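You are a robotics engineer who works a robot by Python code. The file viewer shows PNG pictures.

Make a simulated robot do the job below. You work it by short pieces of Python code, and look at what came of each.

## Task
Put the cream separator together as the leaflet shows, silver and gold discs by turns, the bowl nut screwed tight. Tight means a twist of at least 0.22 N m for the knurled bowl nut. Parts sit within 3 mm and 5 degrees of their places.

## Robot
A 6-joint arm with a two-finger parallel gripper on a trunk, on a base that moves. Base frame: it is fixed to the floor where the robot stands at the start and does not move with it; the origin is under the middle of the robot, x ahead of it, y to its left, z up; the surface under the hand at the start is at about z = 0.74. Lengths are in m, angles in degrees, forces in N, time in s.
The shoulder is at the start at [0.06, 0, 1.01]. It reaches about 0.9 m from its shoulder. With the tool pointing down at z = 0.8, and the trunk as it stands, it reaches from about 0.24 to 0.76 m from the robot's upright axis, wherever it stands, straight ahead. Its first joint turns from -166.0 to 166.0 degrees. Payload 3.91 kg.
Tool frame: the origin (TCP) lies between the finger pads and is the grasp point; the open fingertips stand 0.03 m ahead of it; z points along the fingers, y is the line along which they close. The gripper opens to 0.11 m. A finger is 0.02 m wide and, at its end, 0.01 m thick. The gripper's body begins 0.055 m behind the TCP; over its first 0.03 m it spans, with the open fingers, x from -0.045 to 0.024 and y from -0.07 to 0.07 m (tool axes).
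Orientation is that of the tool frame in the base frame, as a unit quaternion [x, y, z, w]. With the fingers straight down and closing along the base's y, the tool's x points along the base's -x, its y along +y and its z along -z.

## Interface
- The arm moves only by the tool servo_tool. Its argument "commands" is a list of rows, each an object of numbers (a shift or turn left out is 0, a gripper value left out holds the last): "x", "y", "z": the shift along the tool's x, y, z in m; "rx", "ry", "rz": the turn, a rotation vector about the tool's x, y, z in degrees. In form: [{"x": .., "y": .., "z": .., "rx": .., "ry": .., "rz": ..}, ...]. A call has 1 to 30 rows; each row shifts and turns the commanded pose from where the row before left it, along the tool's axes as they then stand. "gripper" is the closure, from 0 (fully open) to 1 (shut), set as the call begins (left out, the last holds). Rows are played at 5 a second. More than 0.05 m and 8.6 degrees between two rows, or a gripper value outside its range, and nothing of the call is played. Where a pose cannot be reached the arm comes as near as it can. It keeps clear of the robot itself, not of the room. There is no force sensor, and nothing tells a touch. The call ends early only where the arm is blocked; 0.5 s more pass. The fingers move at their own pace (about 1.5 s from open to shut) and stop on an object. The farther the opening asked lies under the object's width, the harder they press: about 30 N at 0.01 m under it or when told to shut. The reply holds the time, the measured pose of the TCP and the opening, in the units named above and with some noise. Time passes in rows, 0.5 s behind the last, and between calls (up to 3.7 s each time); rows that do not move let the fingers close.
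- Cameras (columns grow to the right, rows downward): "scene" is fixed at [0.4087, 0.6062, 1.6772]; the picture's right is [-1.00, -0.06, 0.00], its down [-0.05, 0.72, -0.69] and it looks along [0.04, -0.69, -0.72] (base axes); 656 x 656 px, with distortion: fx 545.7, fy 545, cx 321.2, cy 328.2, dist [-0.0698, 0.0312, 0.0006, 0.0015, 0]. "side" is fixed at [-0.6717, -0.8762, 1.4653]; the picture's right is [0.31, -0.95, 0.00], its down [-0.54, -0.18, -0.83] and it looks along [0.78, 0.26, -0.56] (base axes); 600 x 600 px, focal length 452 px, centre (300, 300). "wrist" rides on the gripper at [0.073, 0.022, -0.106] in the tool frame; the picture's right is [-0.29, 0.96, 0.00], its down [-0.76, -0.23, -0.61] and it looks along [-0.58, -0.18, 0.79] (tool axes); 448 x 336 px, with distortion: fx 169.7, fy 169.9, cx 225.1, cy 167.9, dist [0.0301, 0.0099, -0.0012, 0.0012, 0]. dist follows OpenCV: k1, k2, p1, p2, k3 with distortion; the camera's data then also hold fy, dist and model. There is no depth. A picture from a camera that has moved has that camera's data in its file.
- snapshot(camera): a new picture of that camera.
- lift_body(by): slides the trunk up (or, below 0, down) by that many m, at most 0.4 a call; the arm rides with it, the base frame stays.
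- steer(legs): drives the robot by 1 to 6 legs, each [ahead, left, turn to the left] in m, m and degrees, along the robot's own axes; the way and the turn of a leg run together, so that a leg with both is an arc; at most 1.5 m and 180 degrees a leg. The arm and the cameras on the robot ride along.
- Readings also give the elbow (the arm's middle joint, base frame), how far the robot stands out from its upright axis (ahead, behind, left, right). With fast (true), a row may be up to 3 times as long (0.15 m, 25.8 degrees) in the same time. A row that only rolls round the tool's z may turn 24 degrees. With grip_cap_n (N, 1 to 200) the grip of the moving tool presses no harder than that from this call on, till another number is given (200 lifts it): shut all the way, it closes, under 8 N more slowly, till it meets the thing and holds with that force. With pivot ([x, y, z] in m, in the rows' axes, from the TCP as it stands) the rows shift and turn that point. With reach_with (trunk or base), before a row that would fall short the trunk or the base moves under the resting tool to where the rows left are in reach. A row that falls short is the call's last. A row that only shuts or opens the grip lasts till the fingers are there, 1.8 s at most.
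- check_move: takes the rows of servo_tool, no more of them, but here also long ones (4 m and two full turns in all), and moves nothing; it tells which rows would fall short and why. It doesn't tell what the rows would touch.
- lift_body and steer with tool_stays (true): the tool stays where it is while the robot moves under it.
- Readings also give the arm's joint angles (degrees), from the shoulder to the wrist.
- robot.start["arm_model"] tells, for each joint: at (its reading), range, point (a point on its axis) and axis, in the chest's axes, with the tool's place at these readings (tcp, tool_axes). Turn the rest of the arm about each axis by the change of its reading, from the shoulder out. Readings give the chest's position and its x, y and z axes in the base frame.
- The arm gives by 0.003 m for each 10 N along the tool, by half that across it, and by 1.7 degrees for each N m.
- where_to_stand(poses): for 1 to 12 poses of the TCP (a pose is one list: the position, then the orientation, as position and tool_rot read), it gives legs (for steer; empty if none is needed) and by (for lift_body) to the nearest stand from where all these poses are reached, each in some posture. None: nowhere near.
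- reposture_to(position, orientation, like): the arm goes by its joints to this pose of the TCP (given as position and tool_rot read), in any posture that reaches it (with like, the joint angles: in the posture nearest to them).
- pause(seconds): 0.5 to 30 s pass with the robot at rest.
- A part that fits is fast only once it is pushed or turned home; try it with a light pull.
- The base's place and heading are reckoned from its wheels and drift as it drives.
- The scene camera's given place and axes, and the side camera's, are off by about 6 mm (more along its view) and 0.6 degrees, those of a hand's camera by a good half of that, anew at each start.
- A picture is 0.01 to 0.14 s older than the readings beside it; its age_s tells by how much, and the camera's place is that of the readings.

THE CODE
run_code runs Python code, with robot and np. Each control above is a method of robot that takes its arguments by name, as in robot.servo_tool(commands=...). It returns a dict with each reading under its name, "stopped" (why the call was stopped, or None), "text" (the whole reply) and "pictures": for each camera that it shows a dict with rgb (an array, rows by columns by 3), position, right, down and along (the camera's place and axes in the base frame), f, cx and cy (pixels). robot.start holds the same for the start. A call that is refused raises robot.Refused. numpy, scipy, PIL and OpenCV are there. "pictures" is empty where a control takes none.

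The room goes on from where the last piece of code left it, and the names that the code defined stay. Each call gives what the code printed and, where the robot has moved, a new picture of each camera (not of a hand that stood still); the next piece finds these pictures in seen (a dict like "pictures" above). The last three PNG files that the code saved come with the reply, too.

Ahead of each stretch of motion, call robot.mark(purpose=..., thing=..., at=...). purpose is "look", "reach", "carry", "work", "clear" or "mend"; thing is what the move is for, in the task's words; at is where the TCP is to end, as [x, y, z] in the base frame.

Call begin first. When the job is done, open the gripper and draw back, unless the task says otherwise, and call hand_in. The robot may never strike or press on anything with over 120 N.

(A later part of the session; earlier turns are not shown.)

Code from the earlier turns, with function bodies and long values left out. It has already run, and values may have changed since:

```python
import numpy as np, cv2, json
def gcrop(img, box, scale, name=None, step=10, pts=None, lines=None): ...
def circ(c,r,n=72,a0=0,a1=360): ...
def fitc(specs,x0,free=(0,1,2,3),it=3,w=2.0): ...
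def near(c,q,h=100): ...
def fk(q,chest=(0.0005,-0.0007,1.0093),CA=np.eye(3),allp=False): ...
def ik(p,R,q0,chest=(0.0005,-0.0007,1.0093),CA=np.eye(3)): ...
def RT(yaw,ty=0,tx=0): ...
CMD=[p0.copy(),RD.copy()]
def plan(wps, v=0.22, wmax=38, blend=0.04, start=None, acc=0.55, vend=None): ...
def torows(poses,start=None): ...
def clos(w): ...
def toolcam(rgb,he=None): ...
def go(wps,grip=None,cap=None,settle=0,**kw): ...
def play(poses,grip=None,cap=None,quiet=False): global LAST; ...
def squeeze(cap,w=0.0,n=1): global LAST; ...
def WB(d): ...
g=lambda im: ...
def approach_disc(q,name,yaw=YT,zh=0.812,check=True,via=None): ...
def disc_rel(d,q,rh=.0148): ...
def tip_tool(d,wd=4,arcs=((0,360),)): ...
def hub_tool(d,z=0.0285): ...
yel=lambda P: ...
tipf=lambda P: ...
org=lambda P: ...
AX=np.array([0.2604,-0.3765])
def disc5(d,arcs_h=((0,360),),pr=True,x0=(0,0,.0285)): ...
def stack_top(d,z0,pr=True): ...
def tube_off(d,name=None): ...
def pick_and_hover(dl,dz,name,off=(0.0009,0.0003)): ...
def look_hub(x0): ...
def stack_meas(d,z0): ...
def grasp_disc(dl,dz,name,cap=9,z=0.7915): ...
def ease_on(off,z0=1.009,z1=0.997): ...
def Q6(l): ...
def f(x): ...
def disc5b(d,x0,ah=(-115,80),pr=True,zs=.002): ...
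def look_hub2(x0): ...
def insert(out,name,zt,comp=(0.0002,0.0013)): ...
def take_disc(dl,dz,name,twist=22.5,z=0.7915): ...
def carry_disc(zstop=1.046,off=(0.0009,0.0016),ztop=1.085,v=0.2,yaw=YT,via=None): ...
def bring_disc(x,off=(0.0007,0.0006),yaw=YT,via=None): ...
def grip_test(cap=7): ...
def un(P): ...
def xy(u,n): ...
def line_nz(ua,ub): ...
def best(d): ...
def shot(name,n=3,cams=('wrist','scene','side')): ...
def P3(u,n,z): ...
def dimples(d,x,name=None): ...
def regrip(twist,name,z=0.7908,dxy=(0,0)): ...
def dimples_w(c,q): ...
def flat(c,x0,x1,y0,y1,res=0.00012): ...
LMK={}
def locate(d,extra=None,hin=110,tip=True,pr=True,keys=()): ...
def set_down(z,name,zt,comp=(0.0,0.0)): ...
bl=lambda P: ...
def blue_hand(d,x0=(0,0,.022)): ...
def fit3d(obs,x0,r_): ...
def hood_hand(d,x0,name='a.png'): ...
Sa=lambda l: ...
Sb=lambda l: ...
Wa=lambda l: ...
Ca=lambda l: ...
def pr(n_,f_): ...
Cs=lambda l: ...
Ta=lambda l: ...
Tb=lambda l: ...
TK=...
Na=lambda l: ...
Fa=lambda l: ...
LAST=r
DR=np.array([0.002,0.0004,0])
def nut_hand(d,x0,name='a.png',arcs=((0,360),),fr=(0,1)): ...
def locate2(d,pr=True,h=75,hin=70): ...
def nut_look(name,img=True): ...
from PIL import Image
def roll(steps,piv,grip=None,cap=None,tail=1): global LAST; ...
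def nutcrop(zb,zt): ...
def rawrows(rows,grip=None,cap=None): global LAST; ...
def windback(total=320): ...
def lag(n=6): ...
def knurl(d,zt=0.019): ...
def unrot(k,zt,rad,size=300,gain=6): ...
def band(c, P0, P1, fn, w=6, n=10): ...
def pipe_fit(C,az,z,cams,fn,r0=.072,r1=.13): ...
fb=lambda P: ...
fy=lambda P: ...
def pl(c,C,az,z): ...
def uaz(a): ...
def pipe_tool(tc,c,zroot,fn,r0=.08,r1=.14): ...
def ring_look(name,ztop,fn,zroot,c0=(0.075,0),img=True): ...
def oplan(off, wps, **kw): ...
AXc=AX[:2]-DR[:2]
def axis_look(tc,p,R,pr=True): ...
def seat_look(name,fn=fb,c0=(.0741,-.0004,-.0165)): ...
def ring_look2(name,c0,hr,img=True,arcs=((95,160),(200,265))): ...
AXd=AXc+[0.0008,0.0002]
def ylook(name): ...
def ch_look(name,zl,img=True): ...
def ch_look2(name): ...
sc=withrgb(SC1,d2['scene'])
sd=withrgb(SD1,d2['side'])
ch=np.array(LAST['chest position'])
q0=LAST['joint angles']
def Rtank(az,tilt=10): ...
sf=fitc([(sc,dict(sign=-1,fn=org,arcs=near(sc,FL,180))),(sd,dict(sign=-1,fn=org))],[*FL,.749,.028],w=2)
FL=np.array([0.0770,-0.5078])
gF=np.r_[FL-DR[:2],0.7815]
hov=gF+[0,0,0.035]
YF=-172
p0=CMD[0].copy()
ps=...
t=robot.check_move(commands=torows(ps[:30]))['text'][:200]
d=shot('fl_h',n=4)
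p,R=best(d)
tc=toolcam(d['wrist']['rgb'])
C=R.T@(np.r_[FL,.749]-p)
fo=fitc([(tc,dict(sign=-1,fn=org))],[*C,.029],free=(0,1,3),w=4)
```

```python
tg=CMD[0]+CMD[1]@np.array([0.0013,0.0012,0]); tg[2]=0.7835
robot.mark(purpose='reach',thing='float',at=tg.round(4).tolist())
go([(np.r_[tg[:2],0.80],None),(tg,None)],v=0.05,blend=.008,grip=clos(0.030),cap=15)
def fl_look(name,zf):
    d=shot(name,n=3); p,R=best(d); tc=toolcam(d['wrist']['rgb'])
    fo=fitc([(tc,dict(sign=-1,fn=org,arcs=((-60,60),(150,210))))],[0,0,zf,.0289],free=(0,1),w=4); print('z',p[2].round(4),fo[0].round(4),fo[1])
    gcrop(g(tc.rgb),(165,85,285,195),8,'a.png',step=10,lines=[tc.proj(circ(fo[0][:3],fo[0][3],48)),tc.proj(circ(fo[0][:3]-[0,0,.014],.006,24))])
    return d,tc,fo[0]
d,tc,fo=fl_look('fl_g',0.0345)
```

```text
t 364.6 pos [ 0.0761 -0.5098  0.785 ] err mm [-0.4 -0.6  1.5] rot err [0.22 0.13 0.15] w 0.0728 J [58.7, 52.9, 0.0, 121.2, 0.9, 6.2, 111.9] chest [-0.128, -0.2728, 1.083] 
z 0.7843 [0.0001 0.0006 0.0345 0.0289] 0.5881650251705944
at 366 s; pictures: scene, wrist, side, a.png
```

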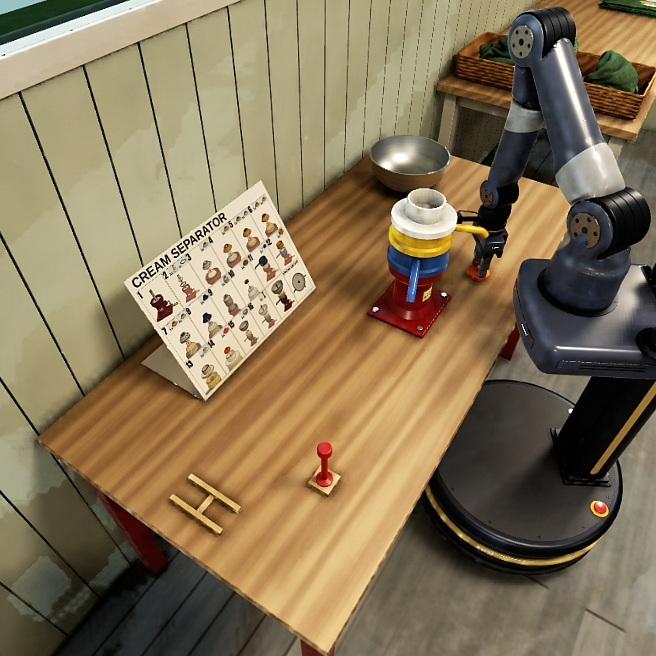

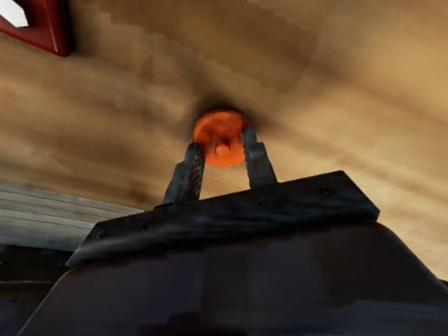

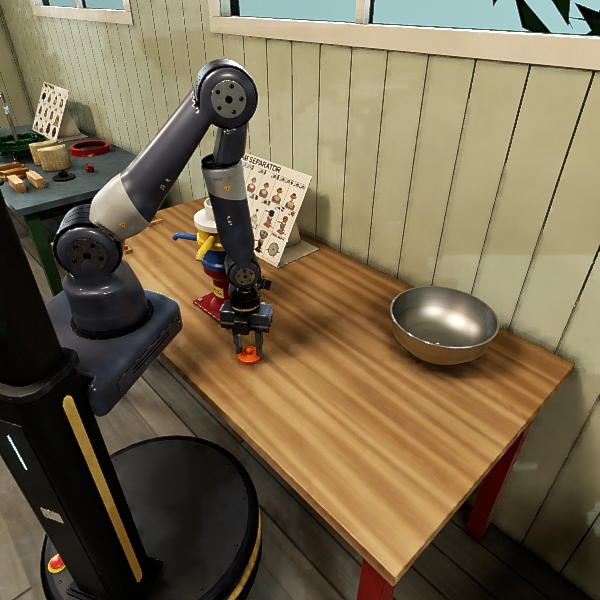

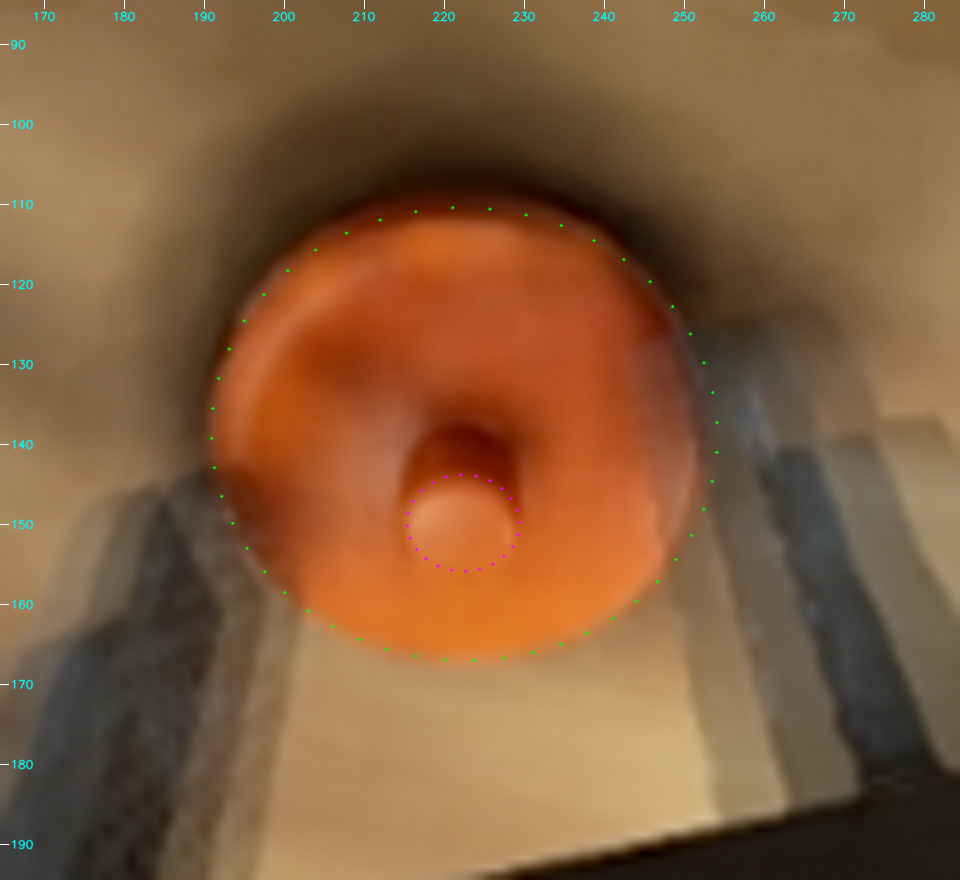

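```python
robot.mark(purpose='carry',thing='float',at=[0.259,-0.377,1.056])
squeeze(18)
d,tc,fo=fl_look('fl_c',0.0345)
print(LAST['gripper_width'])
OFFF=np.array([0,0,0.0453])
c0=CMD[0]+CMD[1]@OFFF
ps=oplan(OFFF,[(c0+[0,-.005,.16],None),(np.r_[c0[:2]+[.03,0],1.07],RT(-160)),(np.r_[AXd,1.085],RT(-135)),(np.r_[AXd,1.053],RT(-135))],v=0.22,wmax=39,blend=.05,vend=(.08,.03))
print(np.array([np.r_[np.linalg.norm((q+Q@OFFF)[:2]-AXc),(q+Q@OFFF)[2]] for q,Q in ps]).round(3).tolist())
t=robot.check_move(commands=torows(ps[:30]))['text'][:300]; print(t)
```

```text
t 367.4 pos [ 0.076  -0.5101  0.7851] err mm [-0.5 -0.9  1.6] rot err [0.21 0.24 0.26] w 0.0128 J [58.7, 52.9, 0.0, 121.1, -0.5, 6.3, 113.4] chest [-0.128, -0.2727, 1.083] 
z 0.7849 [0.0002 0.0005 0.0345 0.0289] 0.5876821034698191
0.0128
rows 16 max step 0.0429 5.3
[[0.225, 0.757], [0.226, 0.796], [0.227, 0.839], [0.227, 0.882], [0.223, 0.924], [0.217, 0.966], [0.211, 1.009], [0.2, 1.047], [0.175, 1.069], [0.135, 1.075], [0.092, 1.078], [0.049, 1.081], [0.012, 1.084], [0.001, 1.076], [0.001, 1.062], [0.001, 1.053]]
every row is in reach
at 367 s; pictures: scene, wrist, side, a.png
```

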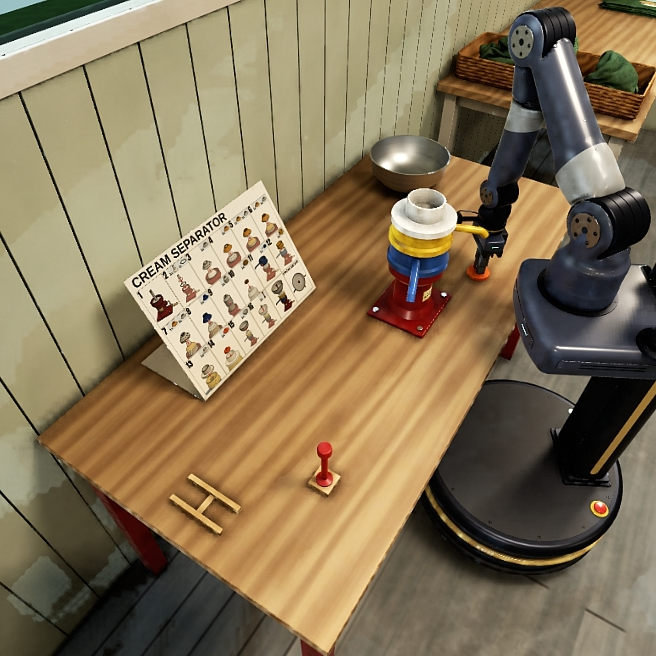

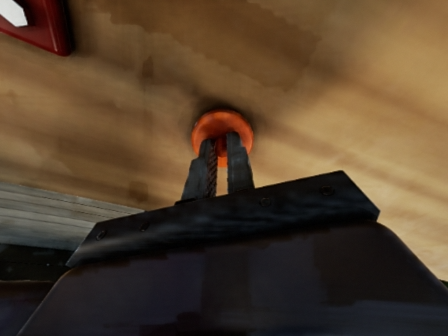

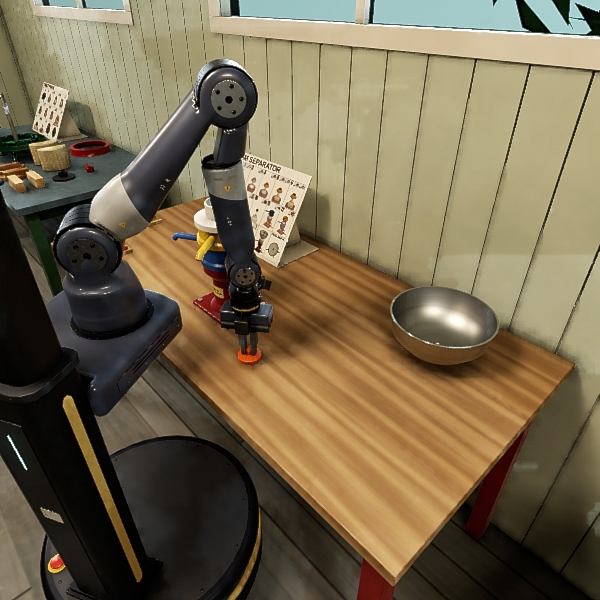

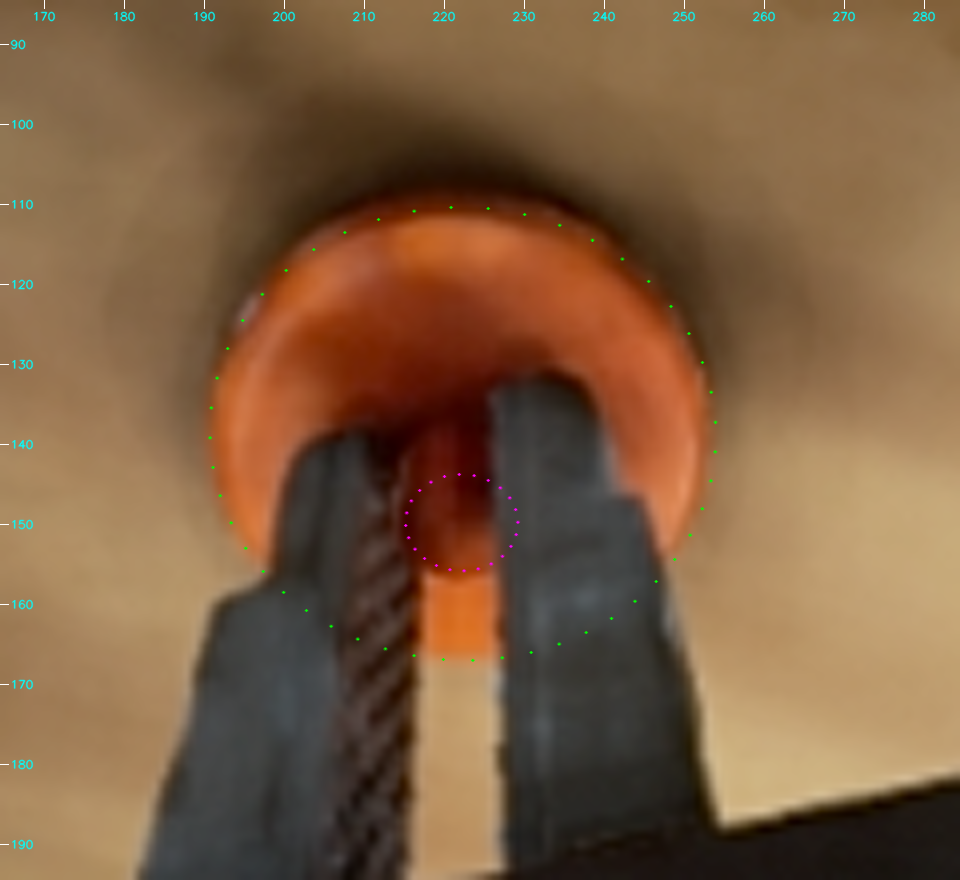

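```python
LMK.pop('float',None)
play(ps+[ps[-1]])
def cup_look(name):
    d=shot(name,n=3); p,R=best(d); tc=toolcam(d['wrist']['rgb'])
    fo=fitc([(tc,dict(sign=-1,fn=org,arcs=((-60,60),(150,210))))],[0,0,.0345,.0289],free=(0,1),w=4); print('z',p[2].round(4),'float',fo[0].round(4),round(fo[1],2))
    L=R.T@(np.r_[AX[:2],1.009]-p)
    lo=fitc([(tc,dict(sign=-1,fn=lambda P:P[:,2],arcs=((-100,105),)))],[*L,.0689],free=(0,1),w=4); print('lid',lo[0].round(4),round(lo[1],2),'axis by pose',L.round(4))
    lz=fitc([(tc,dict(sign=-1,fn=lambda P:P[:,2],arcs=((-100,105),)))],lo[0],free=(0,1,2),w=2); print('lid free z',lz[0].round(4),round(lz[1],2))
    gcrop(g(tc.rgb),(140,35,305,195),6,'a.png',step=10,lines=[tc.proj(circ(fo[0][:3],fo[0][3],48)),tc.proj(circ(lo[0][:3],lo[0][3],72)),tc.proj(circ(lo[0][:3]-[.0005,0,.0365],.036,48))])
    return d,fo[0],lz[0]
d,fo,lo=cup_look('fl_p')
```

```text
t 371.0 pos [ 0.259  -0.3782  1.0993] err mm [-0.2 -1.5  1. ] rot err [ 0.19  0.45 -0.08] w 0.0127 J [17.7, 10.6, 0.0, 99.2, 0.0, 70.5, 117.2] chest [-0.1263, -0.2727, 1.0833] 
z 1.0995 float [0.0015 0.0012 0.0345 0.0289] 0.56
lid [ 0.0016 -0.0005  0.0905  0.0689] 0.23 axis by pose [ 0.     -0.0005  0.0905]
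lid free z [ 0.0016 -0.0005  0.0899  0.0689] 0.22
at 371 s; pictures: scene, wrist, side, a.png
```

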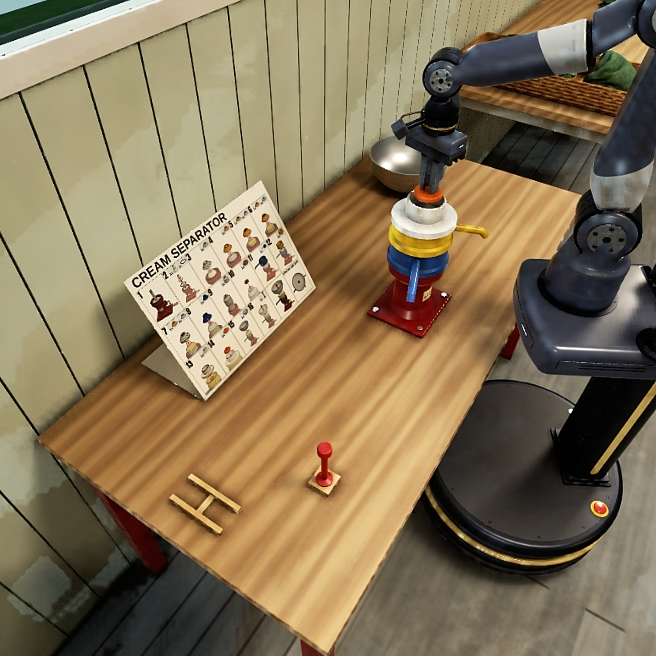

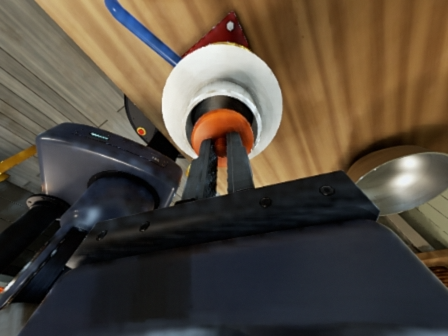

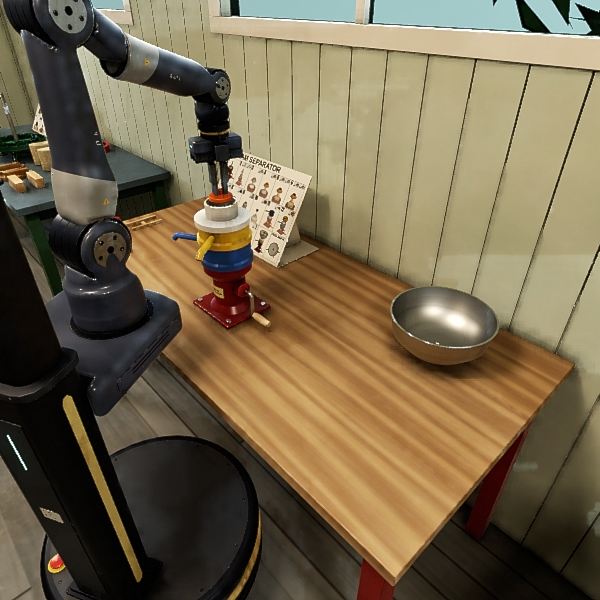

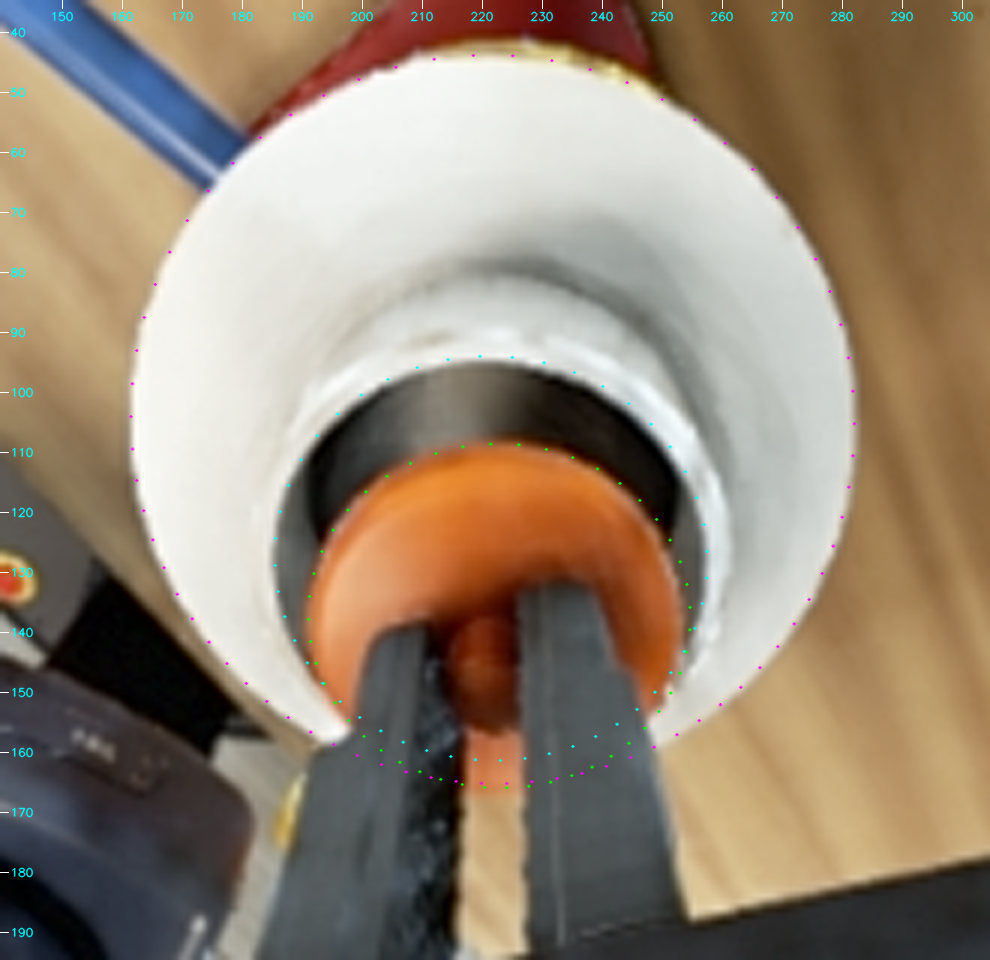

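```python
t1=CMD[0]+CMD[1]@np.array([0.0001,-0.0006,0])
go([(np.r_[t1[:2],1.085],None),(np.r_[t1[:2],1.0525],None)],v=0.07,blend=.005,vend=(.025,.008),settle=1)
d,fo,lo=cup_look('fl_d')
```

```text
t 372.3 pos [ 0.2586 -0.3783  1.0559] err mm [-0.2 -2.1  3.4] rot err [-0.15  0.06 -0.08] w 0.0128 J [17.5, 13.9, 0.0, 103.5, -0.2, 62.6, 117.5] chest [-0.127, -0.2721, 1.0831] 
z 1.0573 float [-0.0006 -0.0002  0.0345  0.0289] 0.58
lid [ 0.0014 -0.0009  0.0483  0.0689] 0.31 axis by pose [ 0.0003 -0.0004  0.0483]
lid free z [ 0.0014 -0.0009  0.048   0.0689] 0.3
at 372 s; pictures: scene, wrist, side, a.png
```

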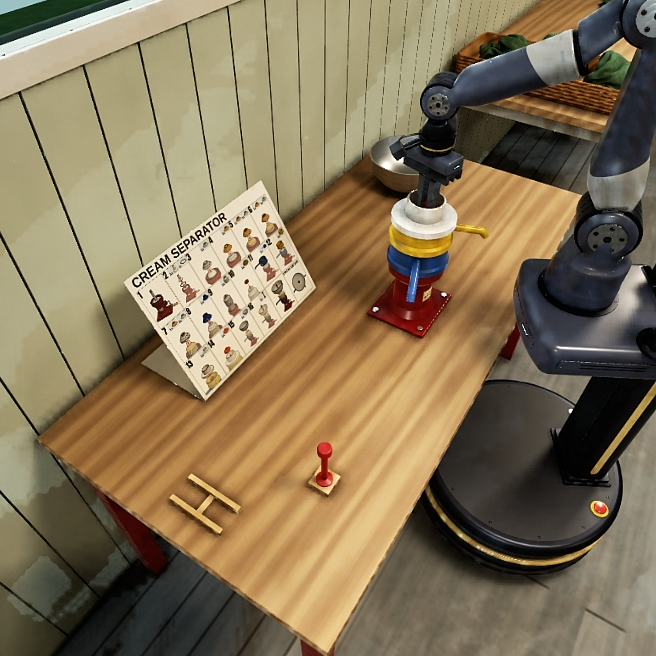

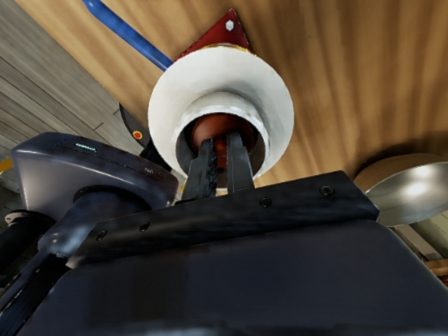

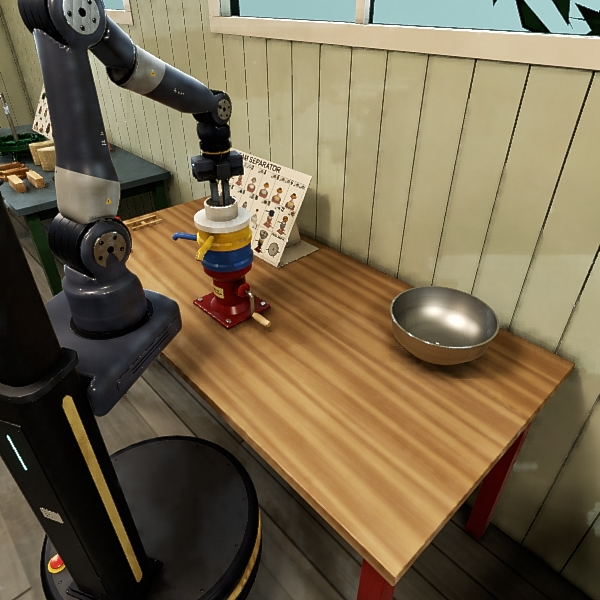

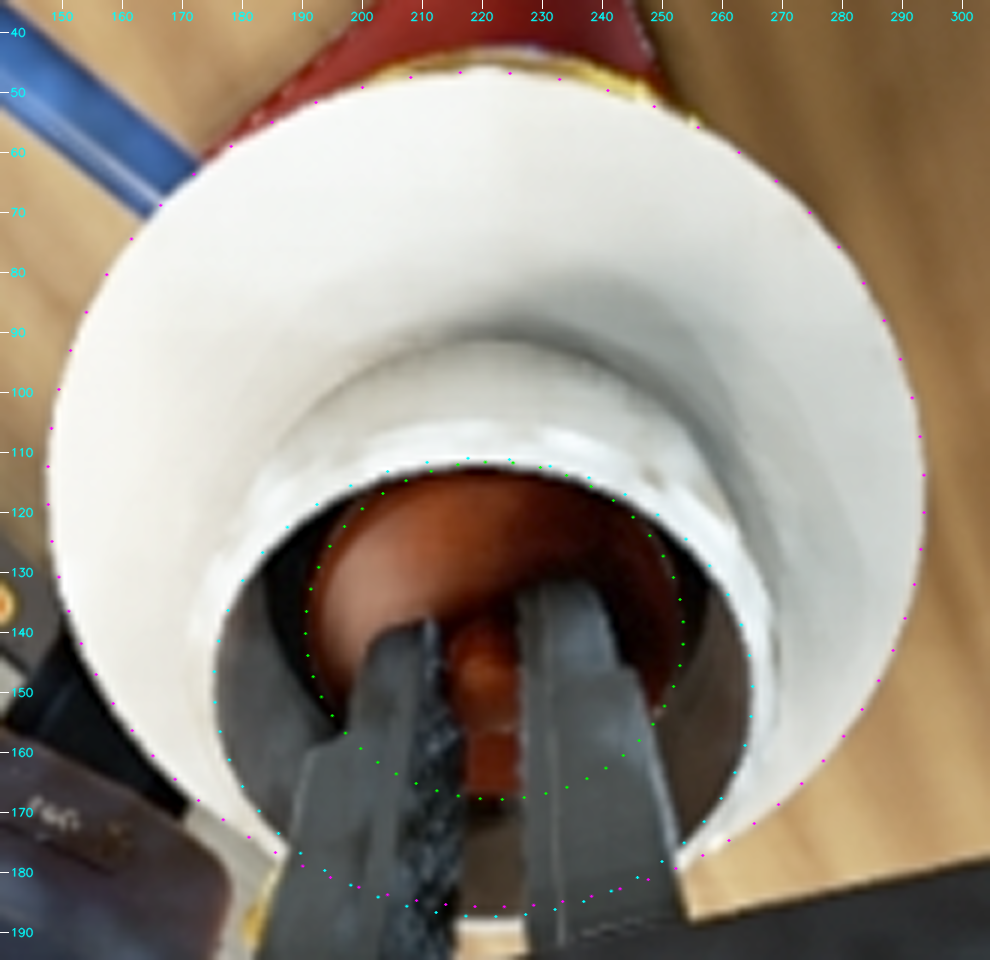

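```python
robot.mark(purpose='clear',thing='float',at=(CMD[0]+[0,0,.06]).round(4).tolist())
rawrows([dict(z=-0.004),dict(rz=0.)],grip=clos(0.025),cap=200)
d,fo,lo=cup_look('fl_r')
A=np.array(Image.open('a.png'))
TKc=np.array([0.2470,-0.9322]); GA=120
Rk=Rtank(GA,10)
gT=np.r_[TKc-DR[:2],0.8375]+uaz(GA)*0.1181; hov=gT-Rk[:,2]*0.058
p0=CMD[0].copy()
ps=plan([(p0+[0,0,.075],None),(np.array([.23,-.55,1.10]),RT(-142)),(hov-Rk[:,2]*0.07,Rk),(hov,Rk)],v=0.23,wmax=41,blend=.04)
t=robot.check_move(commands=torows(ps[:30]))['text'][:200]; print(len(ps),t)
print(np.array([q for q,Q in ps]).round(3).tolist())
```

```text
t 372.8 pos [ 0.2581 -0.3768  1.0578] err mm [-0.7 -0.6  1.3] rot err [0.   0.   0.18] w 0.0245 J [17.6, 13.8, 0.0, 103.5, -0.1, 62.8, 117.1] chest [-0.1285, -0.2728, 1.0825] 
z 1.0574 float [-0.0022  0.002   0.0345  0.0289] 0.73
lid [ 0.0008 -0.0003  0.0484  0.0689] 0.34 axis by pose [0.0006 0.0003 0.0484]
lid free z [ 0.0008 -0.0003  0.0478  0.0689] 0.31
16 every row is in reach
[[0.259, -0.376, 1.074], [0.258, -0.379, 1.11], [0.255, -0.402, 1.126], [0.248, -0.444, 1.119], [0.241, -0.486, 1.112], [0.233, -0.529, 1.103], [0.226, -0.569, 1.089], [0.218, -0.608, 1.07], [0.21, -0.646, 1.05], [0.202, -0.684, 1.03], [0.194, -0.723, 1.01], [0.185, -0.761, 0.99], [0.178, -0.797, 0.968], [0.178, -0.816, 0.934], [0.18, -0.82, 0.903], [0.181, -0.822, 0.895]]
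at 373 s; pictures: scene, wrist, side, a.png
```

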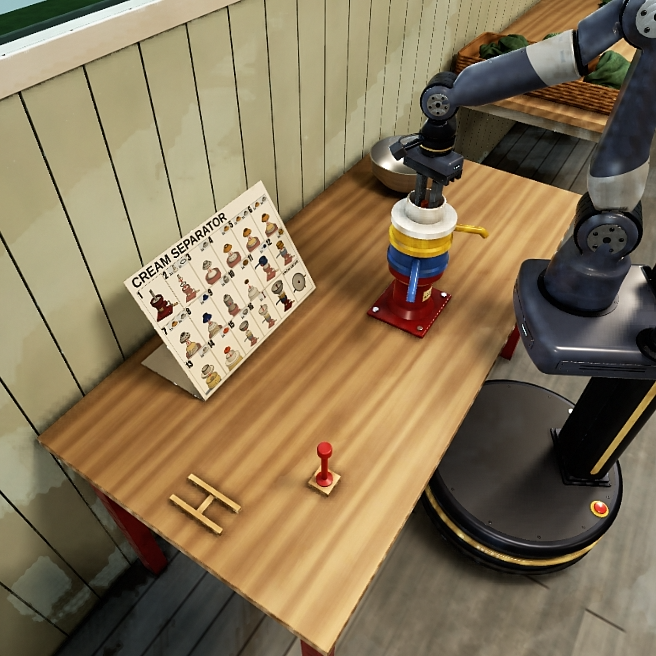

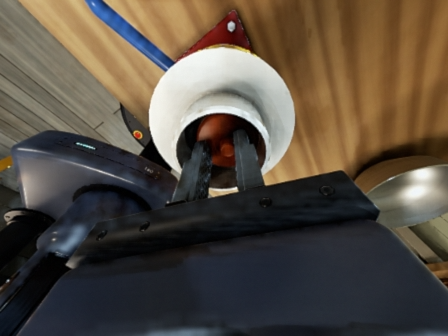

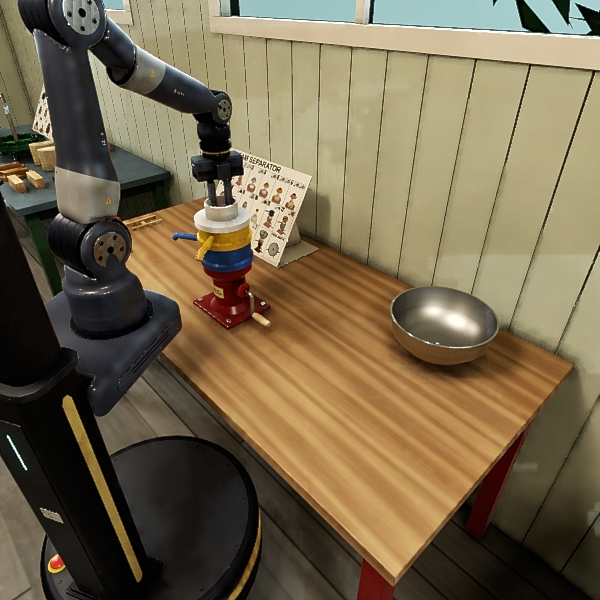

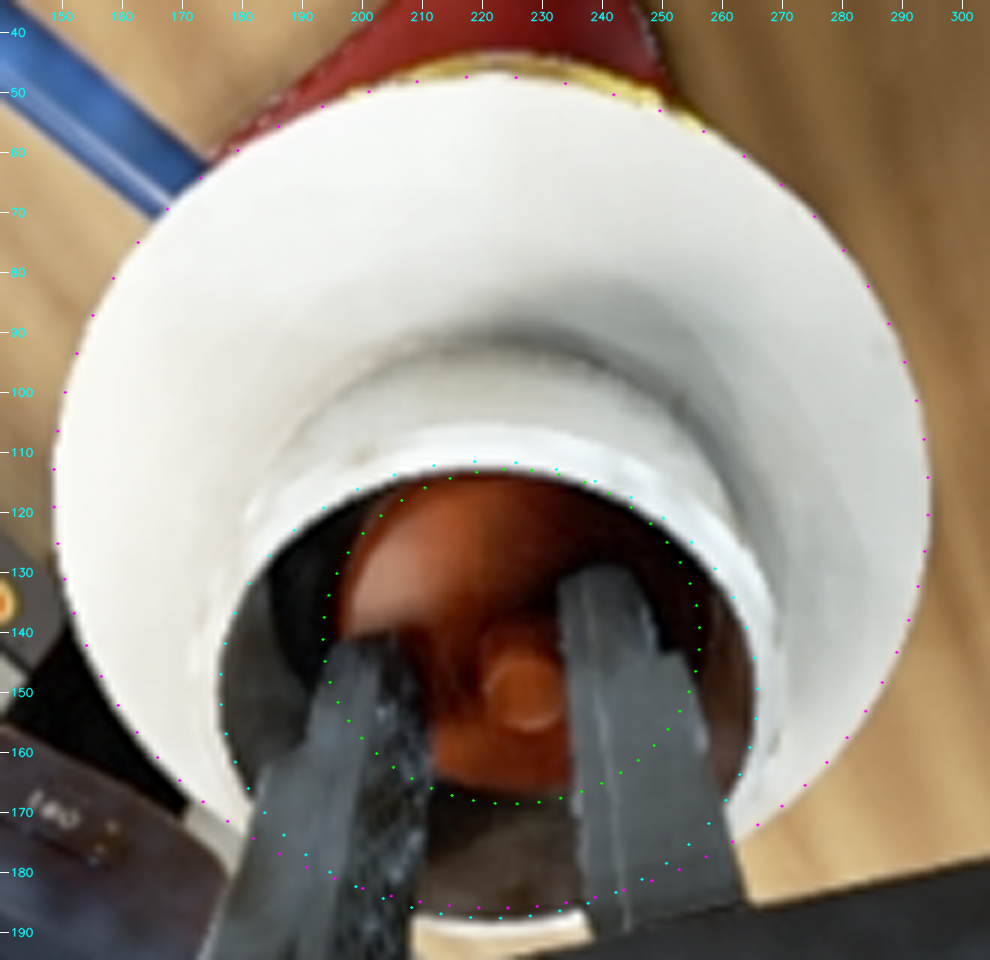

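```python
robot.mark(purpose='mend',thing='float',at=CMD[0].round(4).tolist())
squeeze(7)
d,fo,lo=cup_look('fl_m')
```

```text
t 373.9 pos [ 0.258  -0.377   1.0579] err mm [-0.8 -0.8  1.4] rot err [-0.06 -0.15  0.18] w 0.0131 J [17.6, 13.7, 0.0, 103.7, 0.0, 62.6, 117.0] chest [-0.1285, -0.2729, 1.0827] 
z 1.0577 float [-0.0008 -0.0002  0.0345  0.0289] 0.62
lid [ 0.001  -0.0007  0.0487  0.0689] 0.36 axis by pose [0.0006 0.0002 0.0487]
lid free z [ 0.0009 -0.0007  0.0478  0.0689] 0.27
at 374 s; pictures: scene, wrist, side, a.png
```

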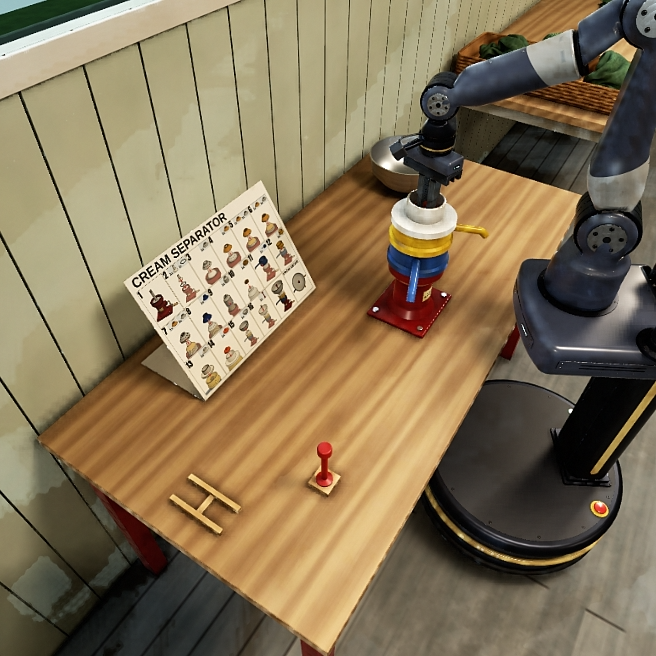

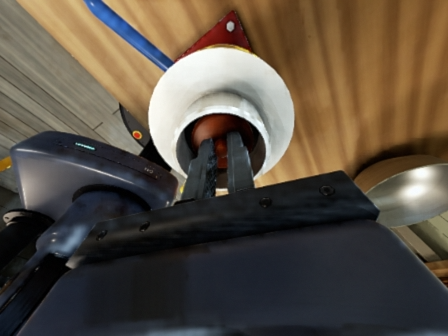

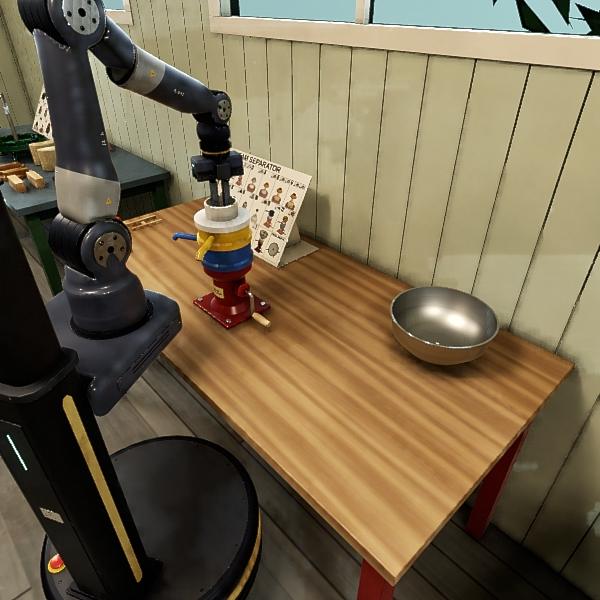

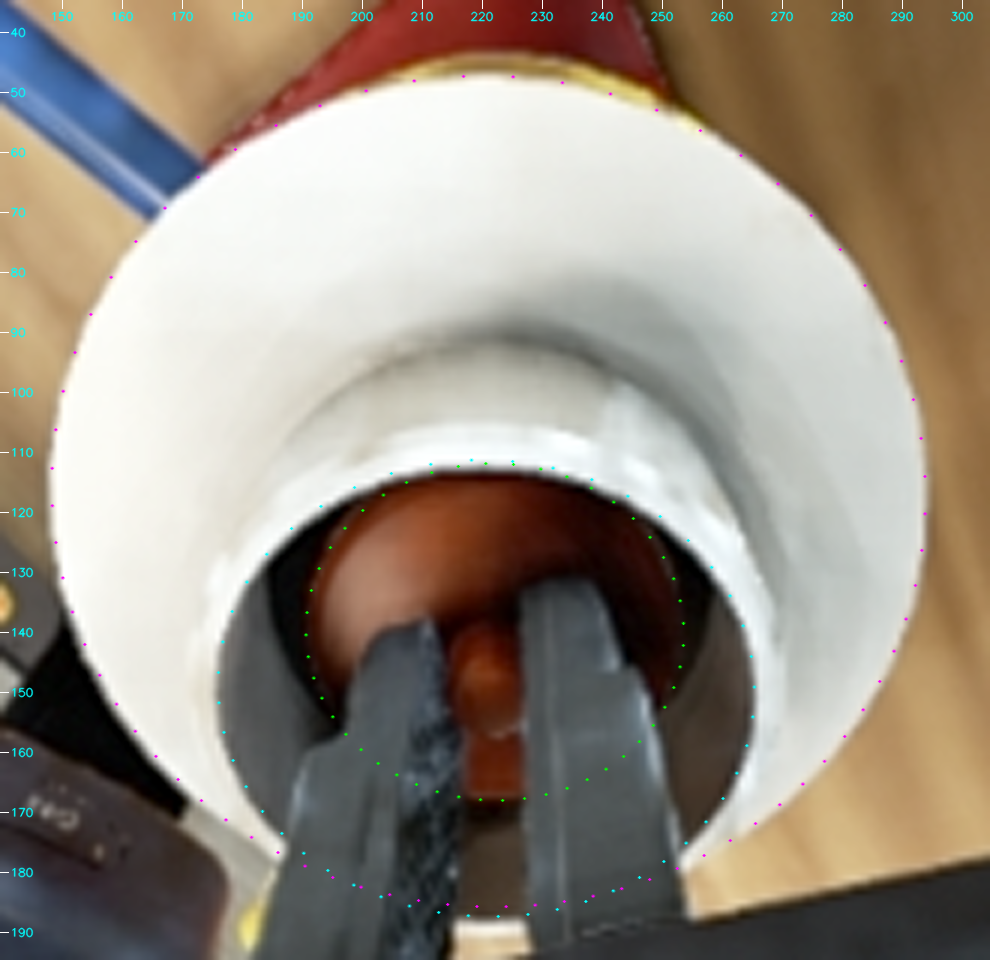

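```python
robot.mark(purpose='clear',thing='float',at=(CMD[0]+[0,0,.06]).round(4).tolist())
rawrows([dict(z=-0.002,y=-0.0004),dict(rz=0.)])
rawrows([dict(rz=0.)],grip=clos(0.0185),cap=200)
d,fo,lo=cup_look('fl_r2')
```

```text
t 374.4 pos [ 0.258  -0.3769  1.0573] err mm [-0.6 -1.  -1.2] rot err [0.   0.   0.18] w 0.013 J [17.6, 13.5, 0.0, 103.8, 0.0, 62.7, 116.9] chest [-0.1283, -0.2729, 1.0826] 
t 375.0 pos [ 0.2575 -0.377   1.0589] err mm [-1.1 -1.1  0.4] rot err [0.   0.   0.18] w 0.0179 J [17.6, 13.5, 0.0, 103.6, 0.0, 62.9, 117.0] chest [-0.1282, -0.2729, 1.0827] 
z 1.0591 float [-0.0003  0.0006  0.0345  0.0289] 0.62
lid [0.0009 0.0001 0.0501 0.0689] 0.33 axis by pose [0.0007 0.0005 0.0501]
lid free z [0.0008 0.0001 0.0492 0.0689] 0.22
at 375 s; pictures: scene, wrist, side, a.png
```

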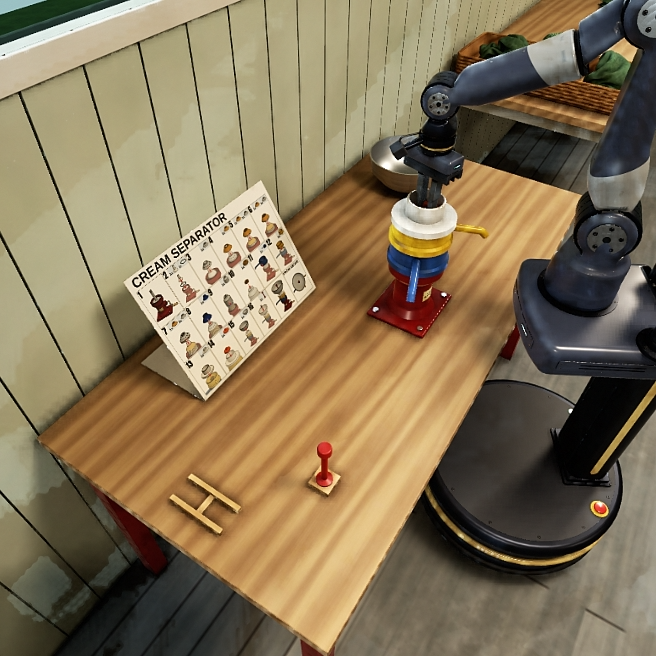

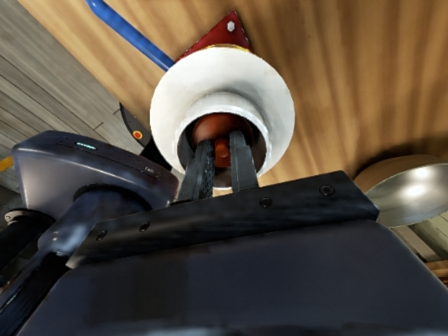

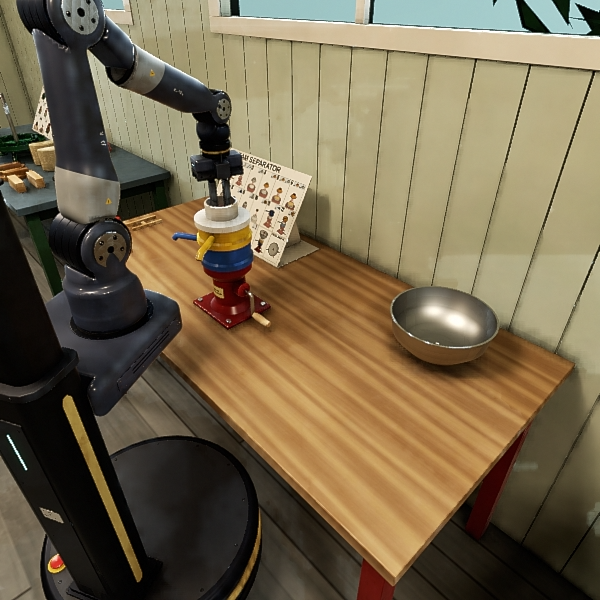

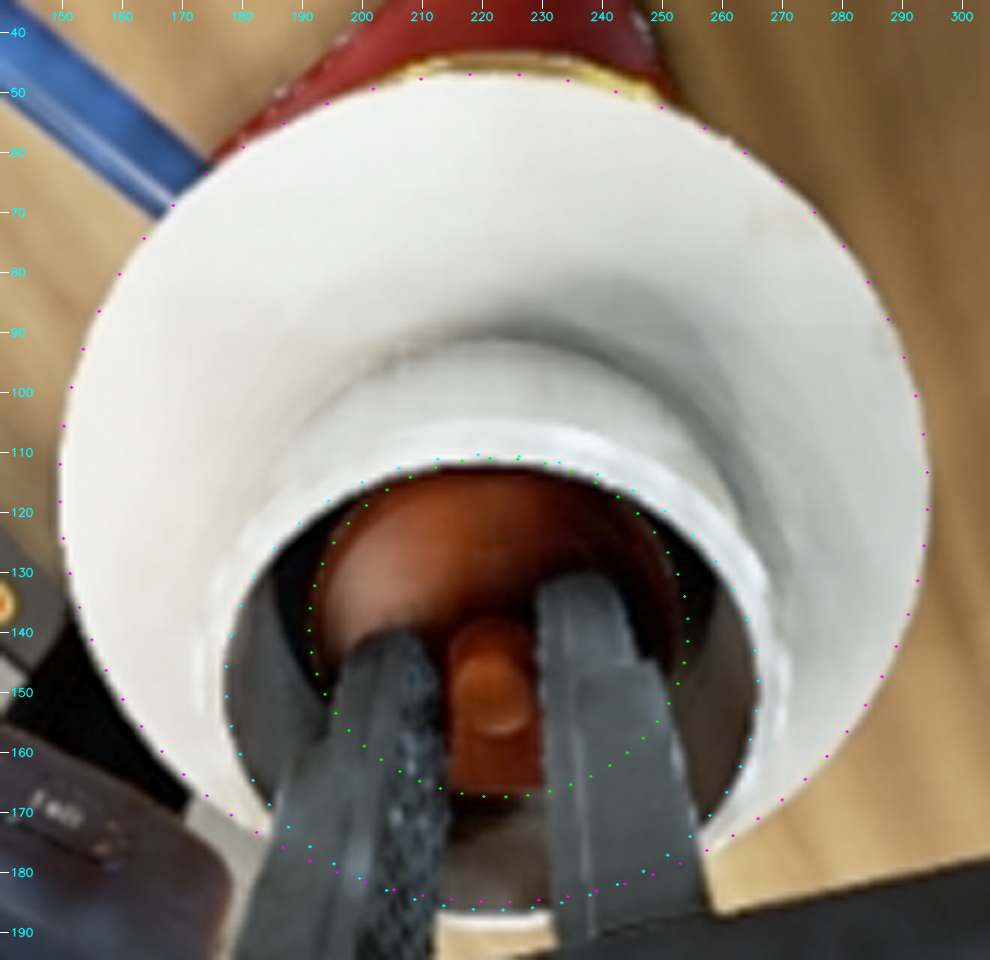

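```python
go([(CMD[0]+[0,0,.04],None)],v=0.1,acc=.35)
d=shot('fl_r3',n=4); p,R=best(d); tc=toolcam(d['wrist']['rgb'])
L=R.T@(np.r_[AX[:2],1.009]-p)
lo=fitc([(tc,dict(sign=-1,fn=lambda P:P[:,2],arcs=((-100,105),)))],[*L,.0689],free=(0,1,2),w=4)[0]; print('lid',lo.round(4),L.round(4))
gcrop(g(tc.rgb),(180,85,265,165),11,'a.png',step=10,lines=[tc.proj(circ(lo[:3]-[.0008,0,.0125],.0285,48)),tc.proj(circ(lo[:3]-[.0008,0,.0265],.006,24)),tc.proj(circ(lo[:3]-[.0008,0,.0365],.036,48))]);
```

```text
t 376.0 pos [ 0.2587 -0.3805  1.0985] err mm [ 0.1 -4.6  0. ] rot err [0.   0.   0.18] w 0.0179 J [18.0, 10.4, 0.0, 99.5, 0.0, 70.1, 116.6] chest [-0.1283, -0.2729, 1.0827] 
lid [ 0.0024 -0.002   0.0888  0.0689] [ 0.0025 -0.0018  0.0898]
at 376 s; pictures: scene, wrist, side, a.png
```

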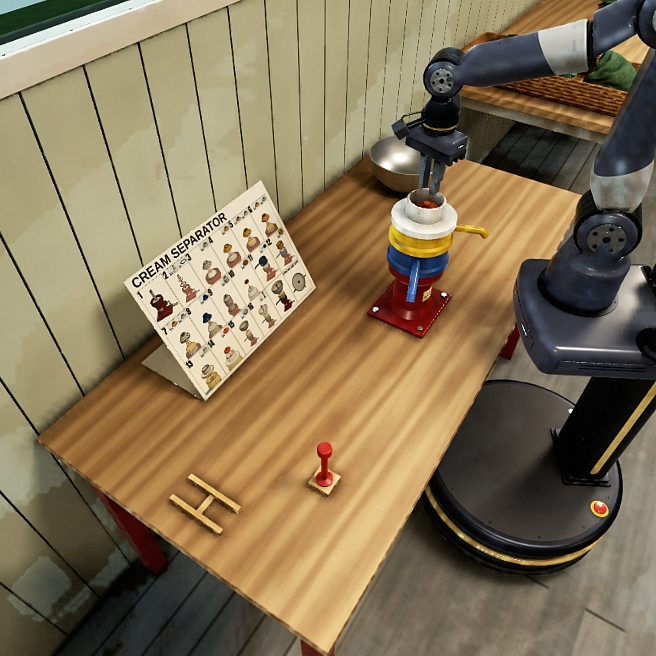

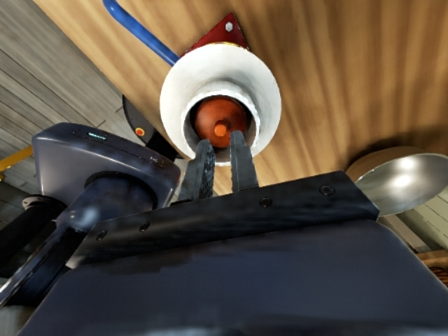

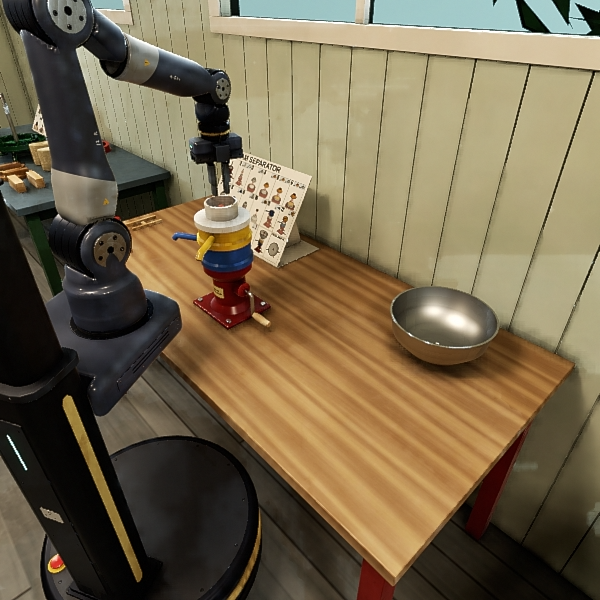

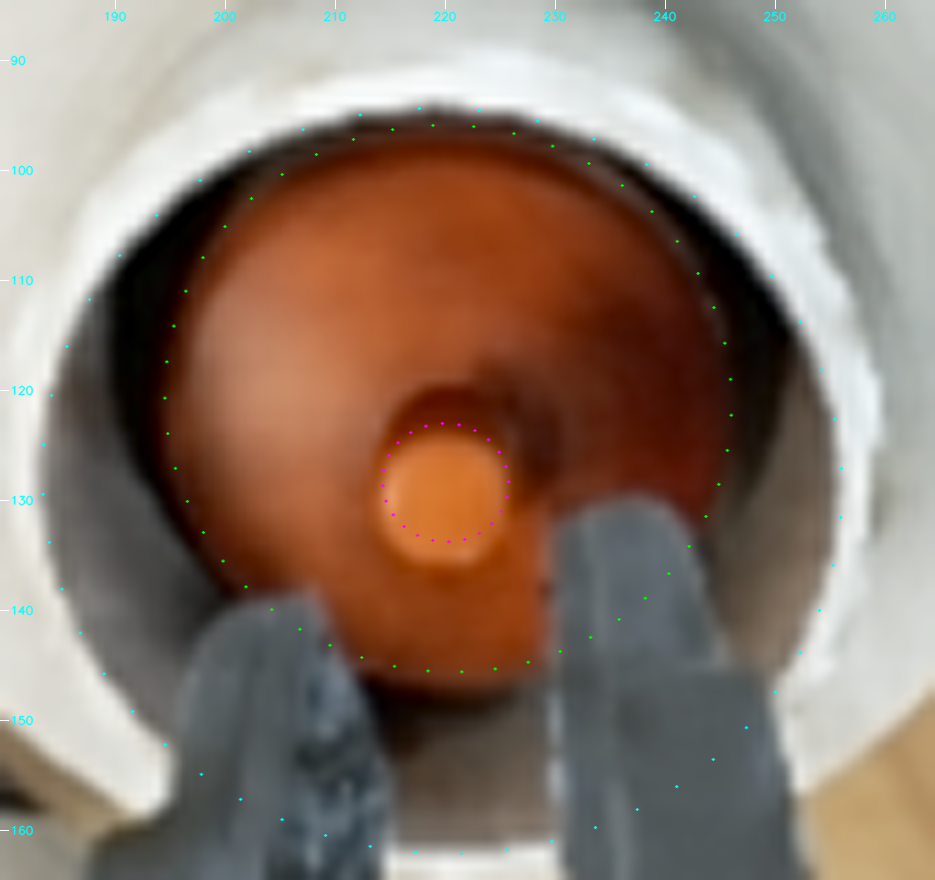

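```python
p0=CMD[0].copy()
ps=plan([(p0+[0,-.03,.018],None),(np.array([.23,-.55,1.10]),RT(-142)),(hov-Rk[:,2]*0.07,Rk),(hov,Rk)],v=0.23,wmax=41,blend=.04)
robot.mark(purpose='reach',thing='tank',at=gT.round(4).tolist())
play(ps+[ps[-1]],grip=clos(0.032))
d=shot('tk_h',n=4); p,R=best(d); w=WB(d); print(p-CMD[0])
gcrop(g(w.rgb),(0,0,448,250),3,'a.png',step=20,lines=[w.proj(circ([*TKc,.8454],.121,120)),w.proj(circ([*TKc,.797],.109,120))]);
```

```text
t 380.0 pos [ 0.1821 -0.8211  0.8946] err mm [ 1.2  0.5 -0. ] rot err [0.22 0.15 0.25] w 0.032 J [65.7, 58.8, 0.0, 62.6, 1.4, 48.9, 83.0] chest [-0.1278, -0.2744, 1.0829] 
[ 0.00288461  0.00095681 -0.00039154]
at 380 s; pictures: scene, wrist, side, a.png
```

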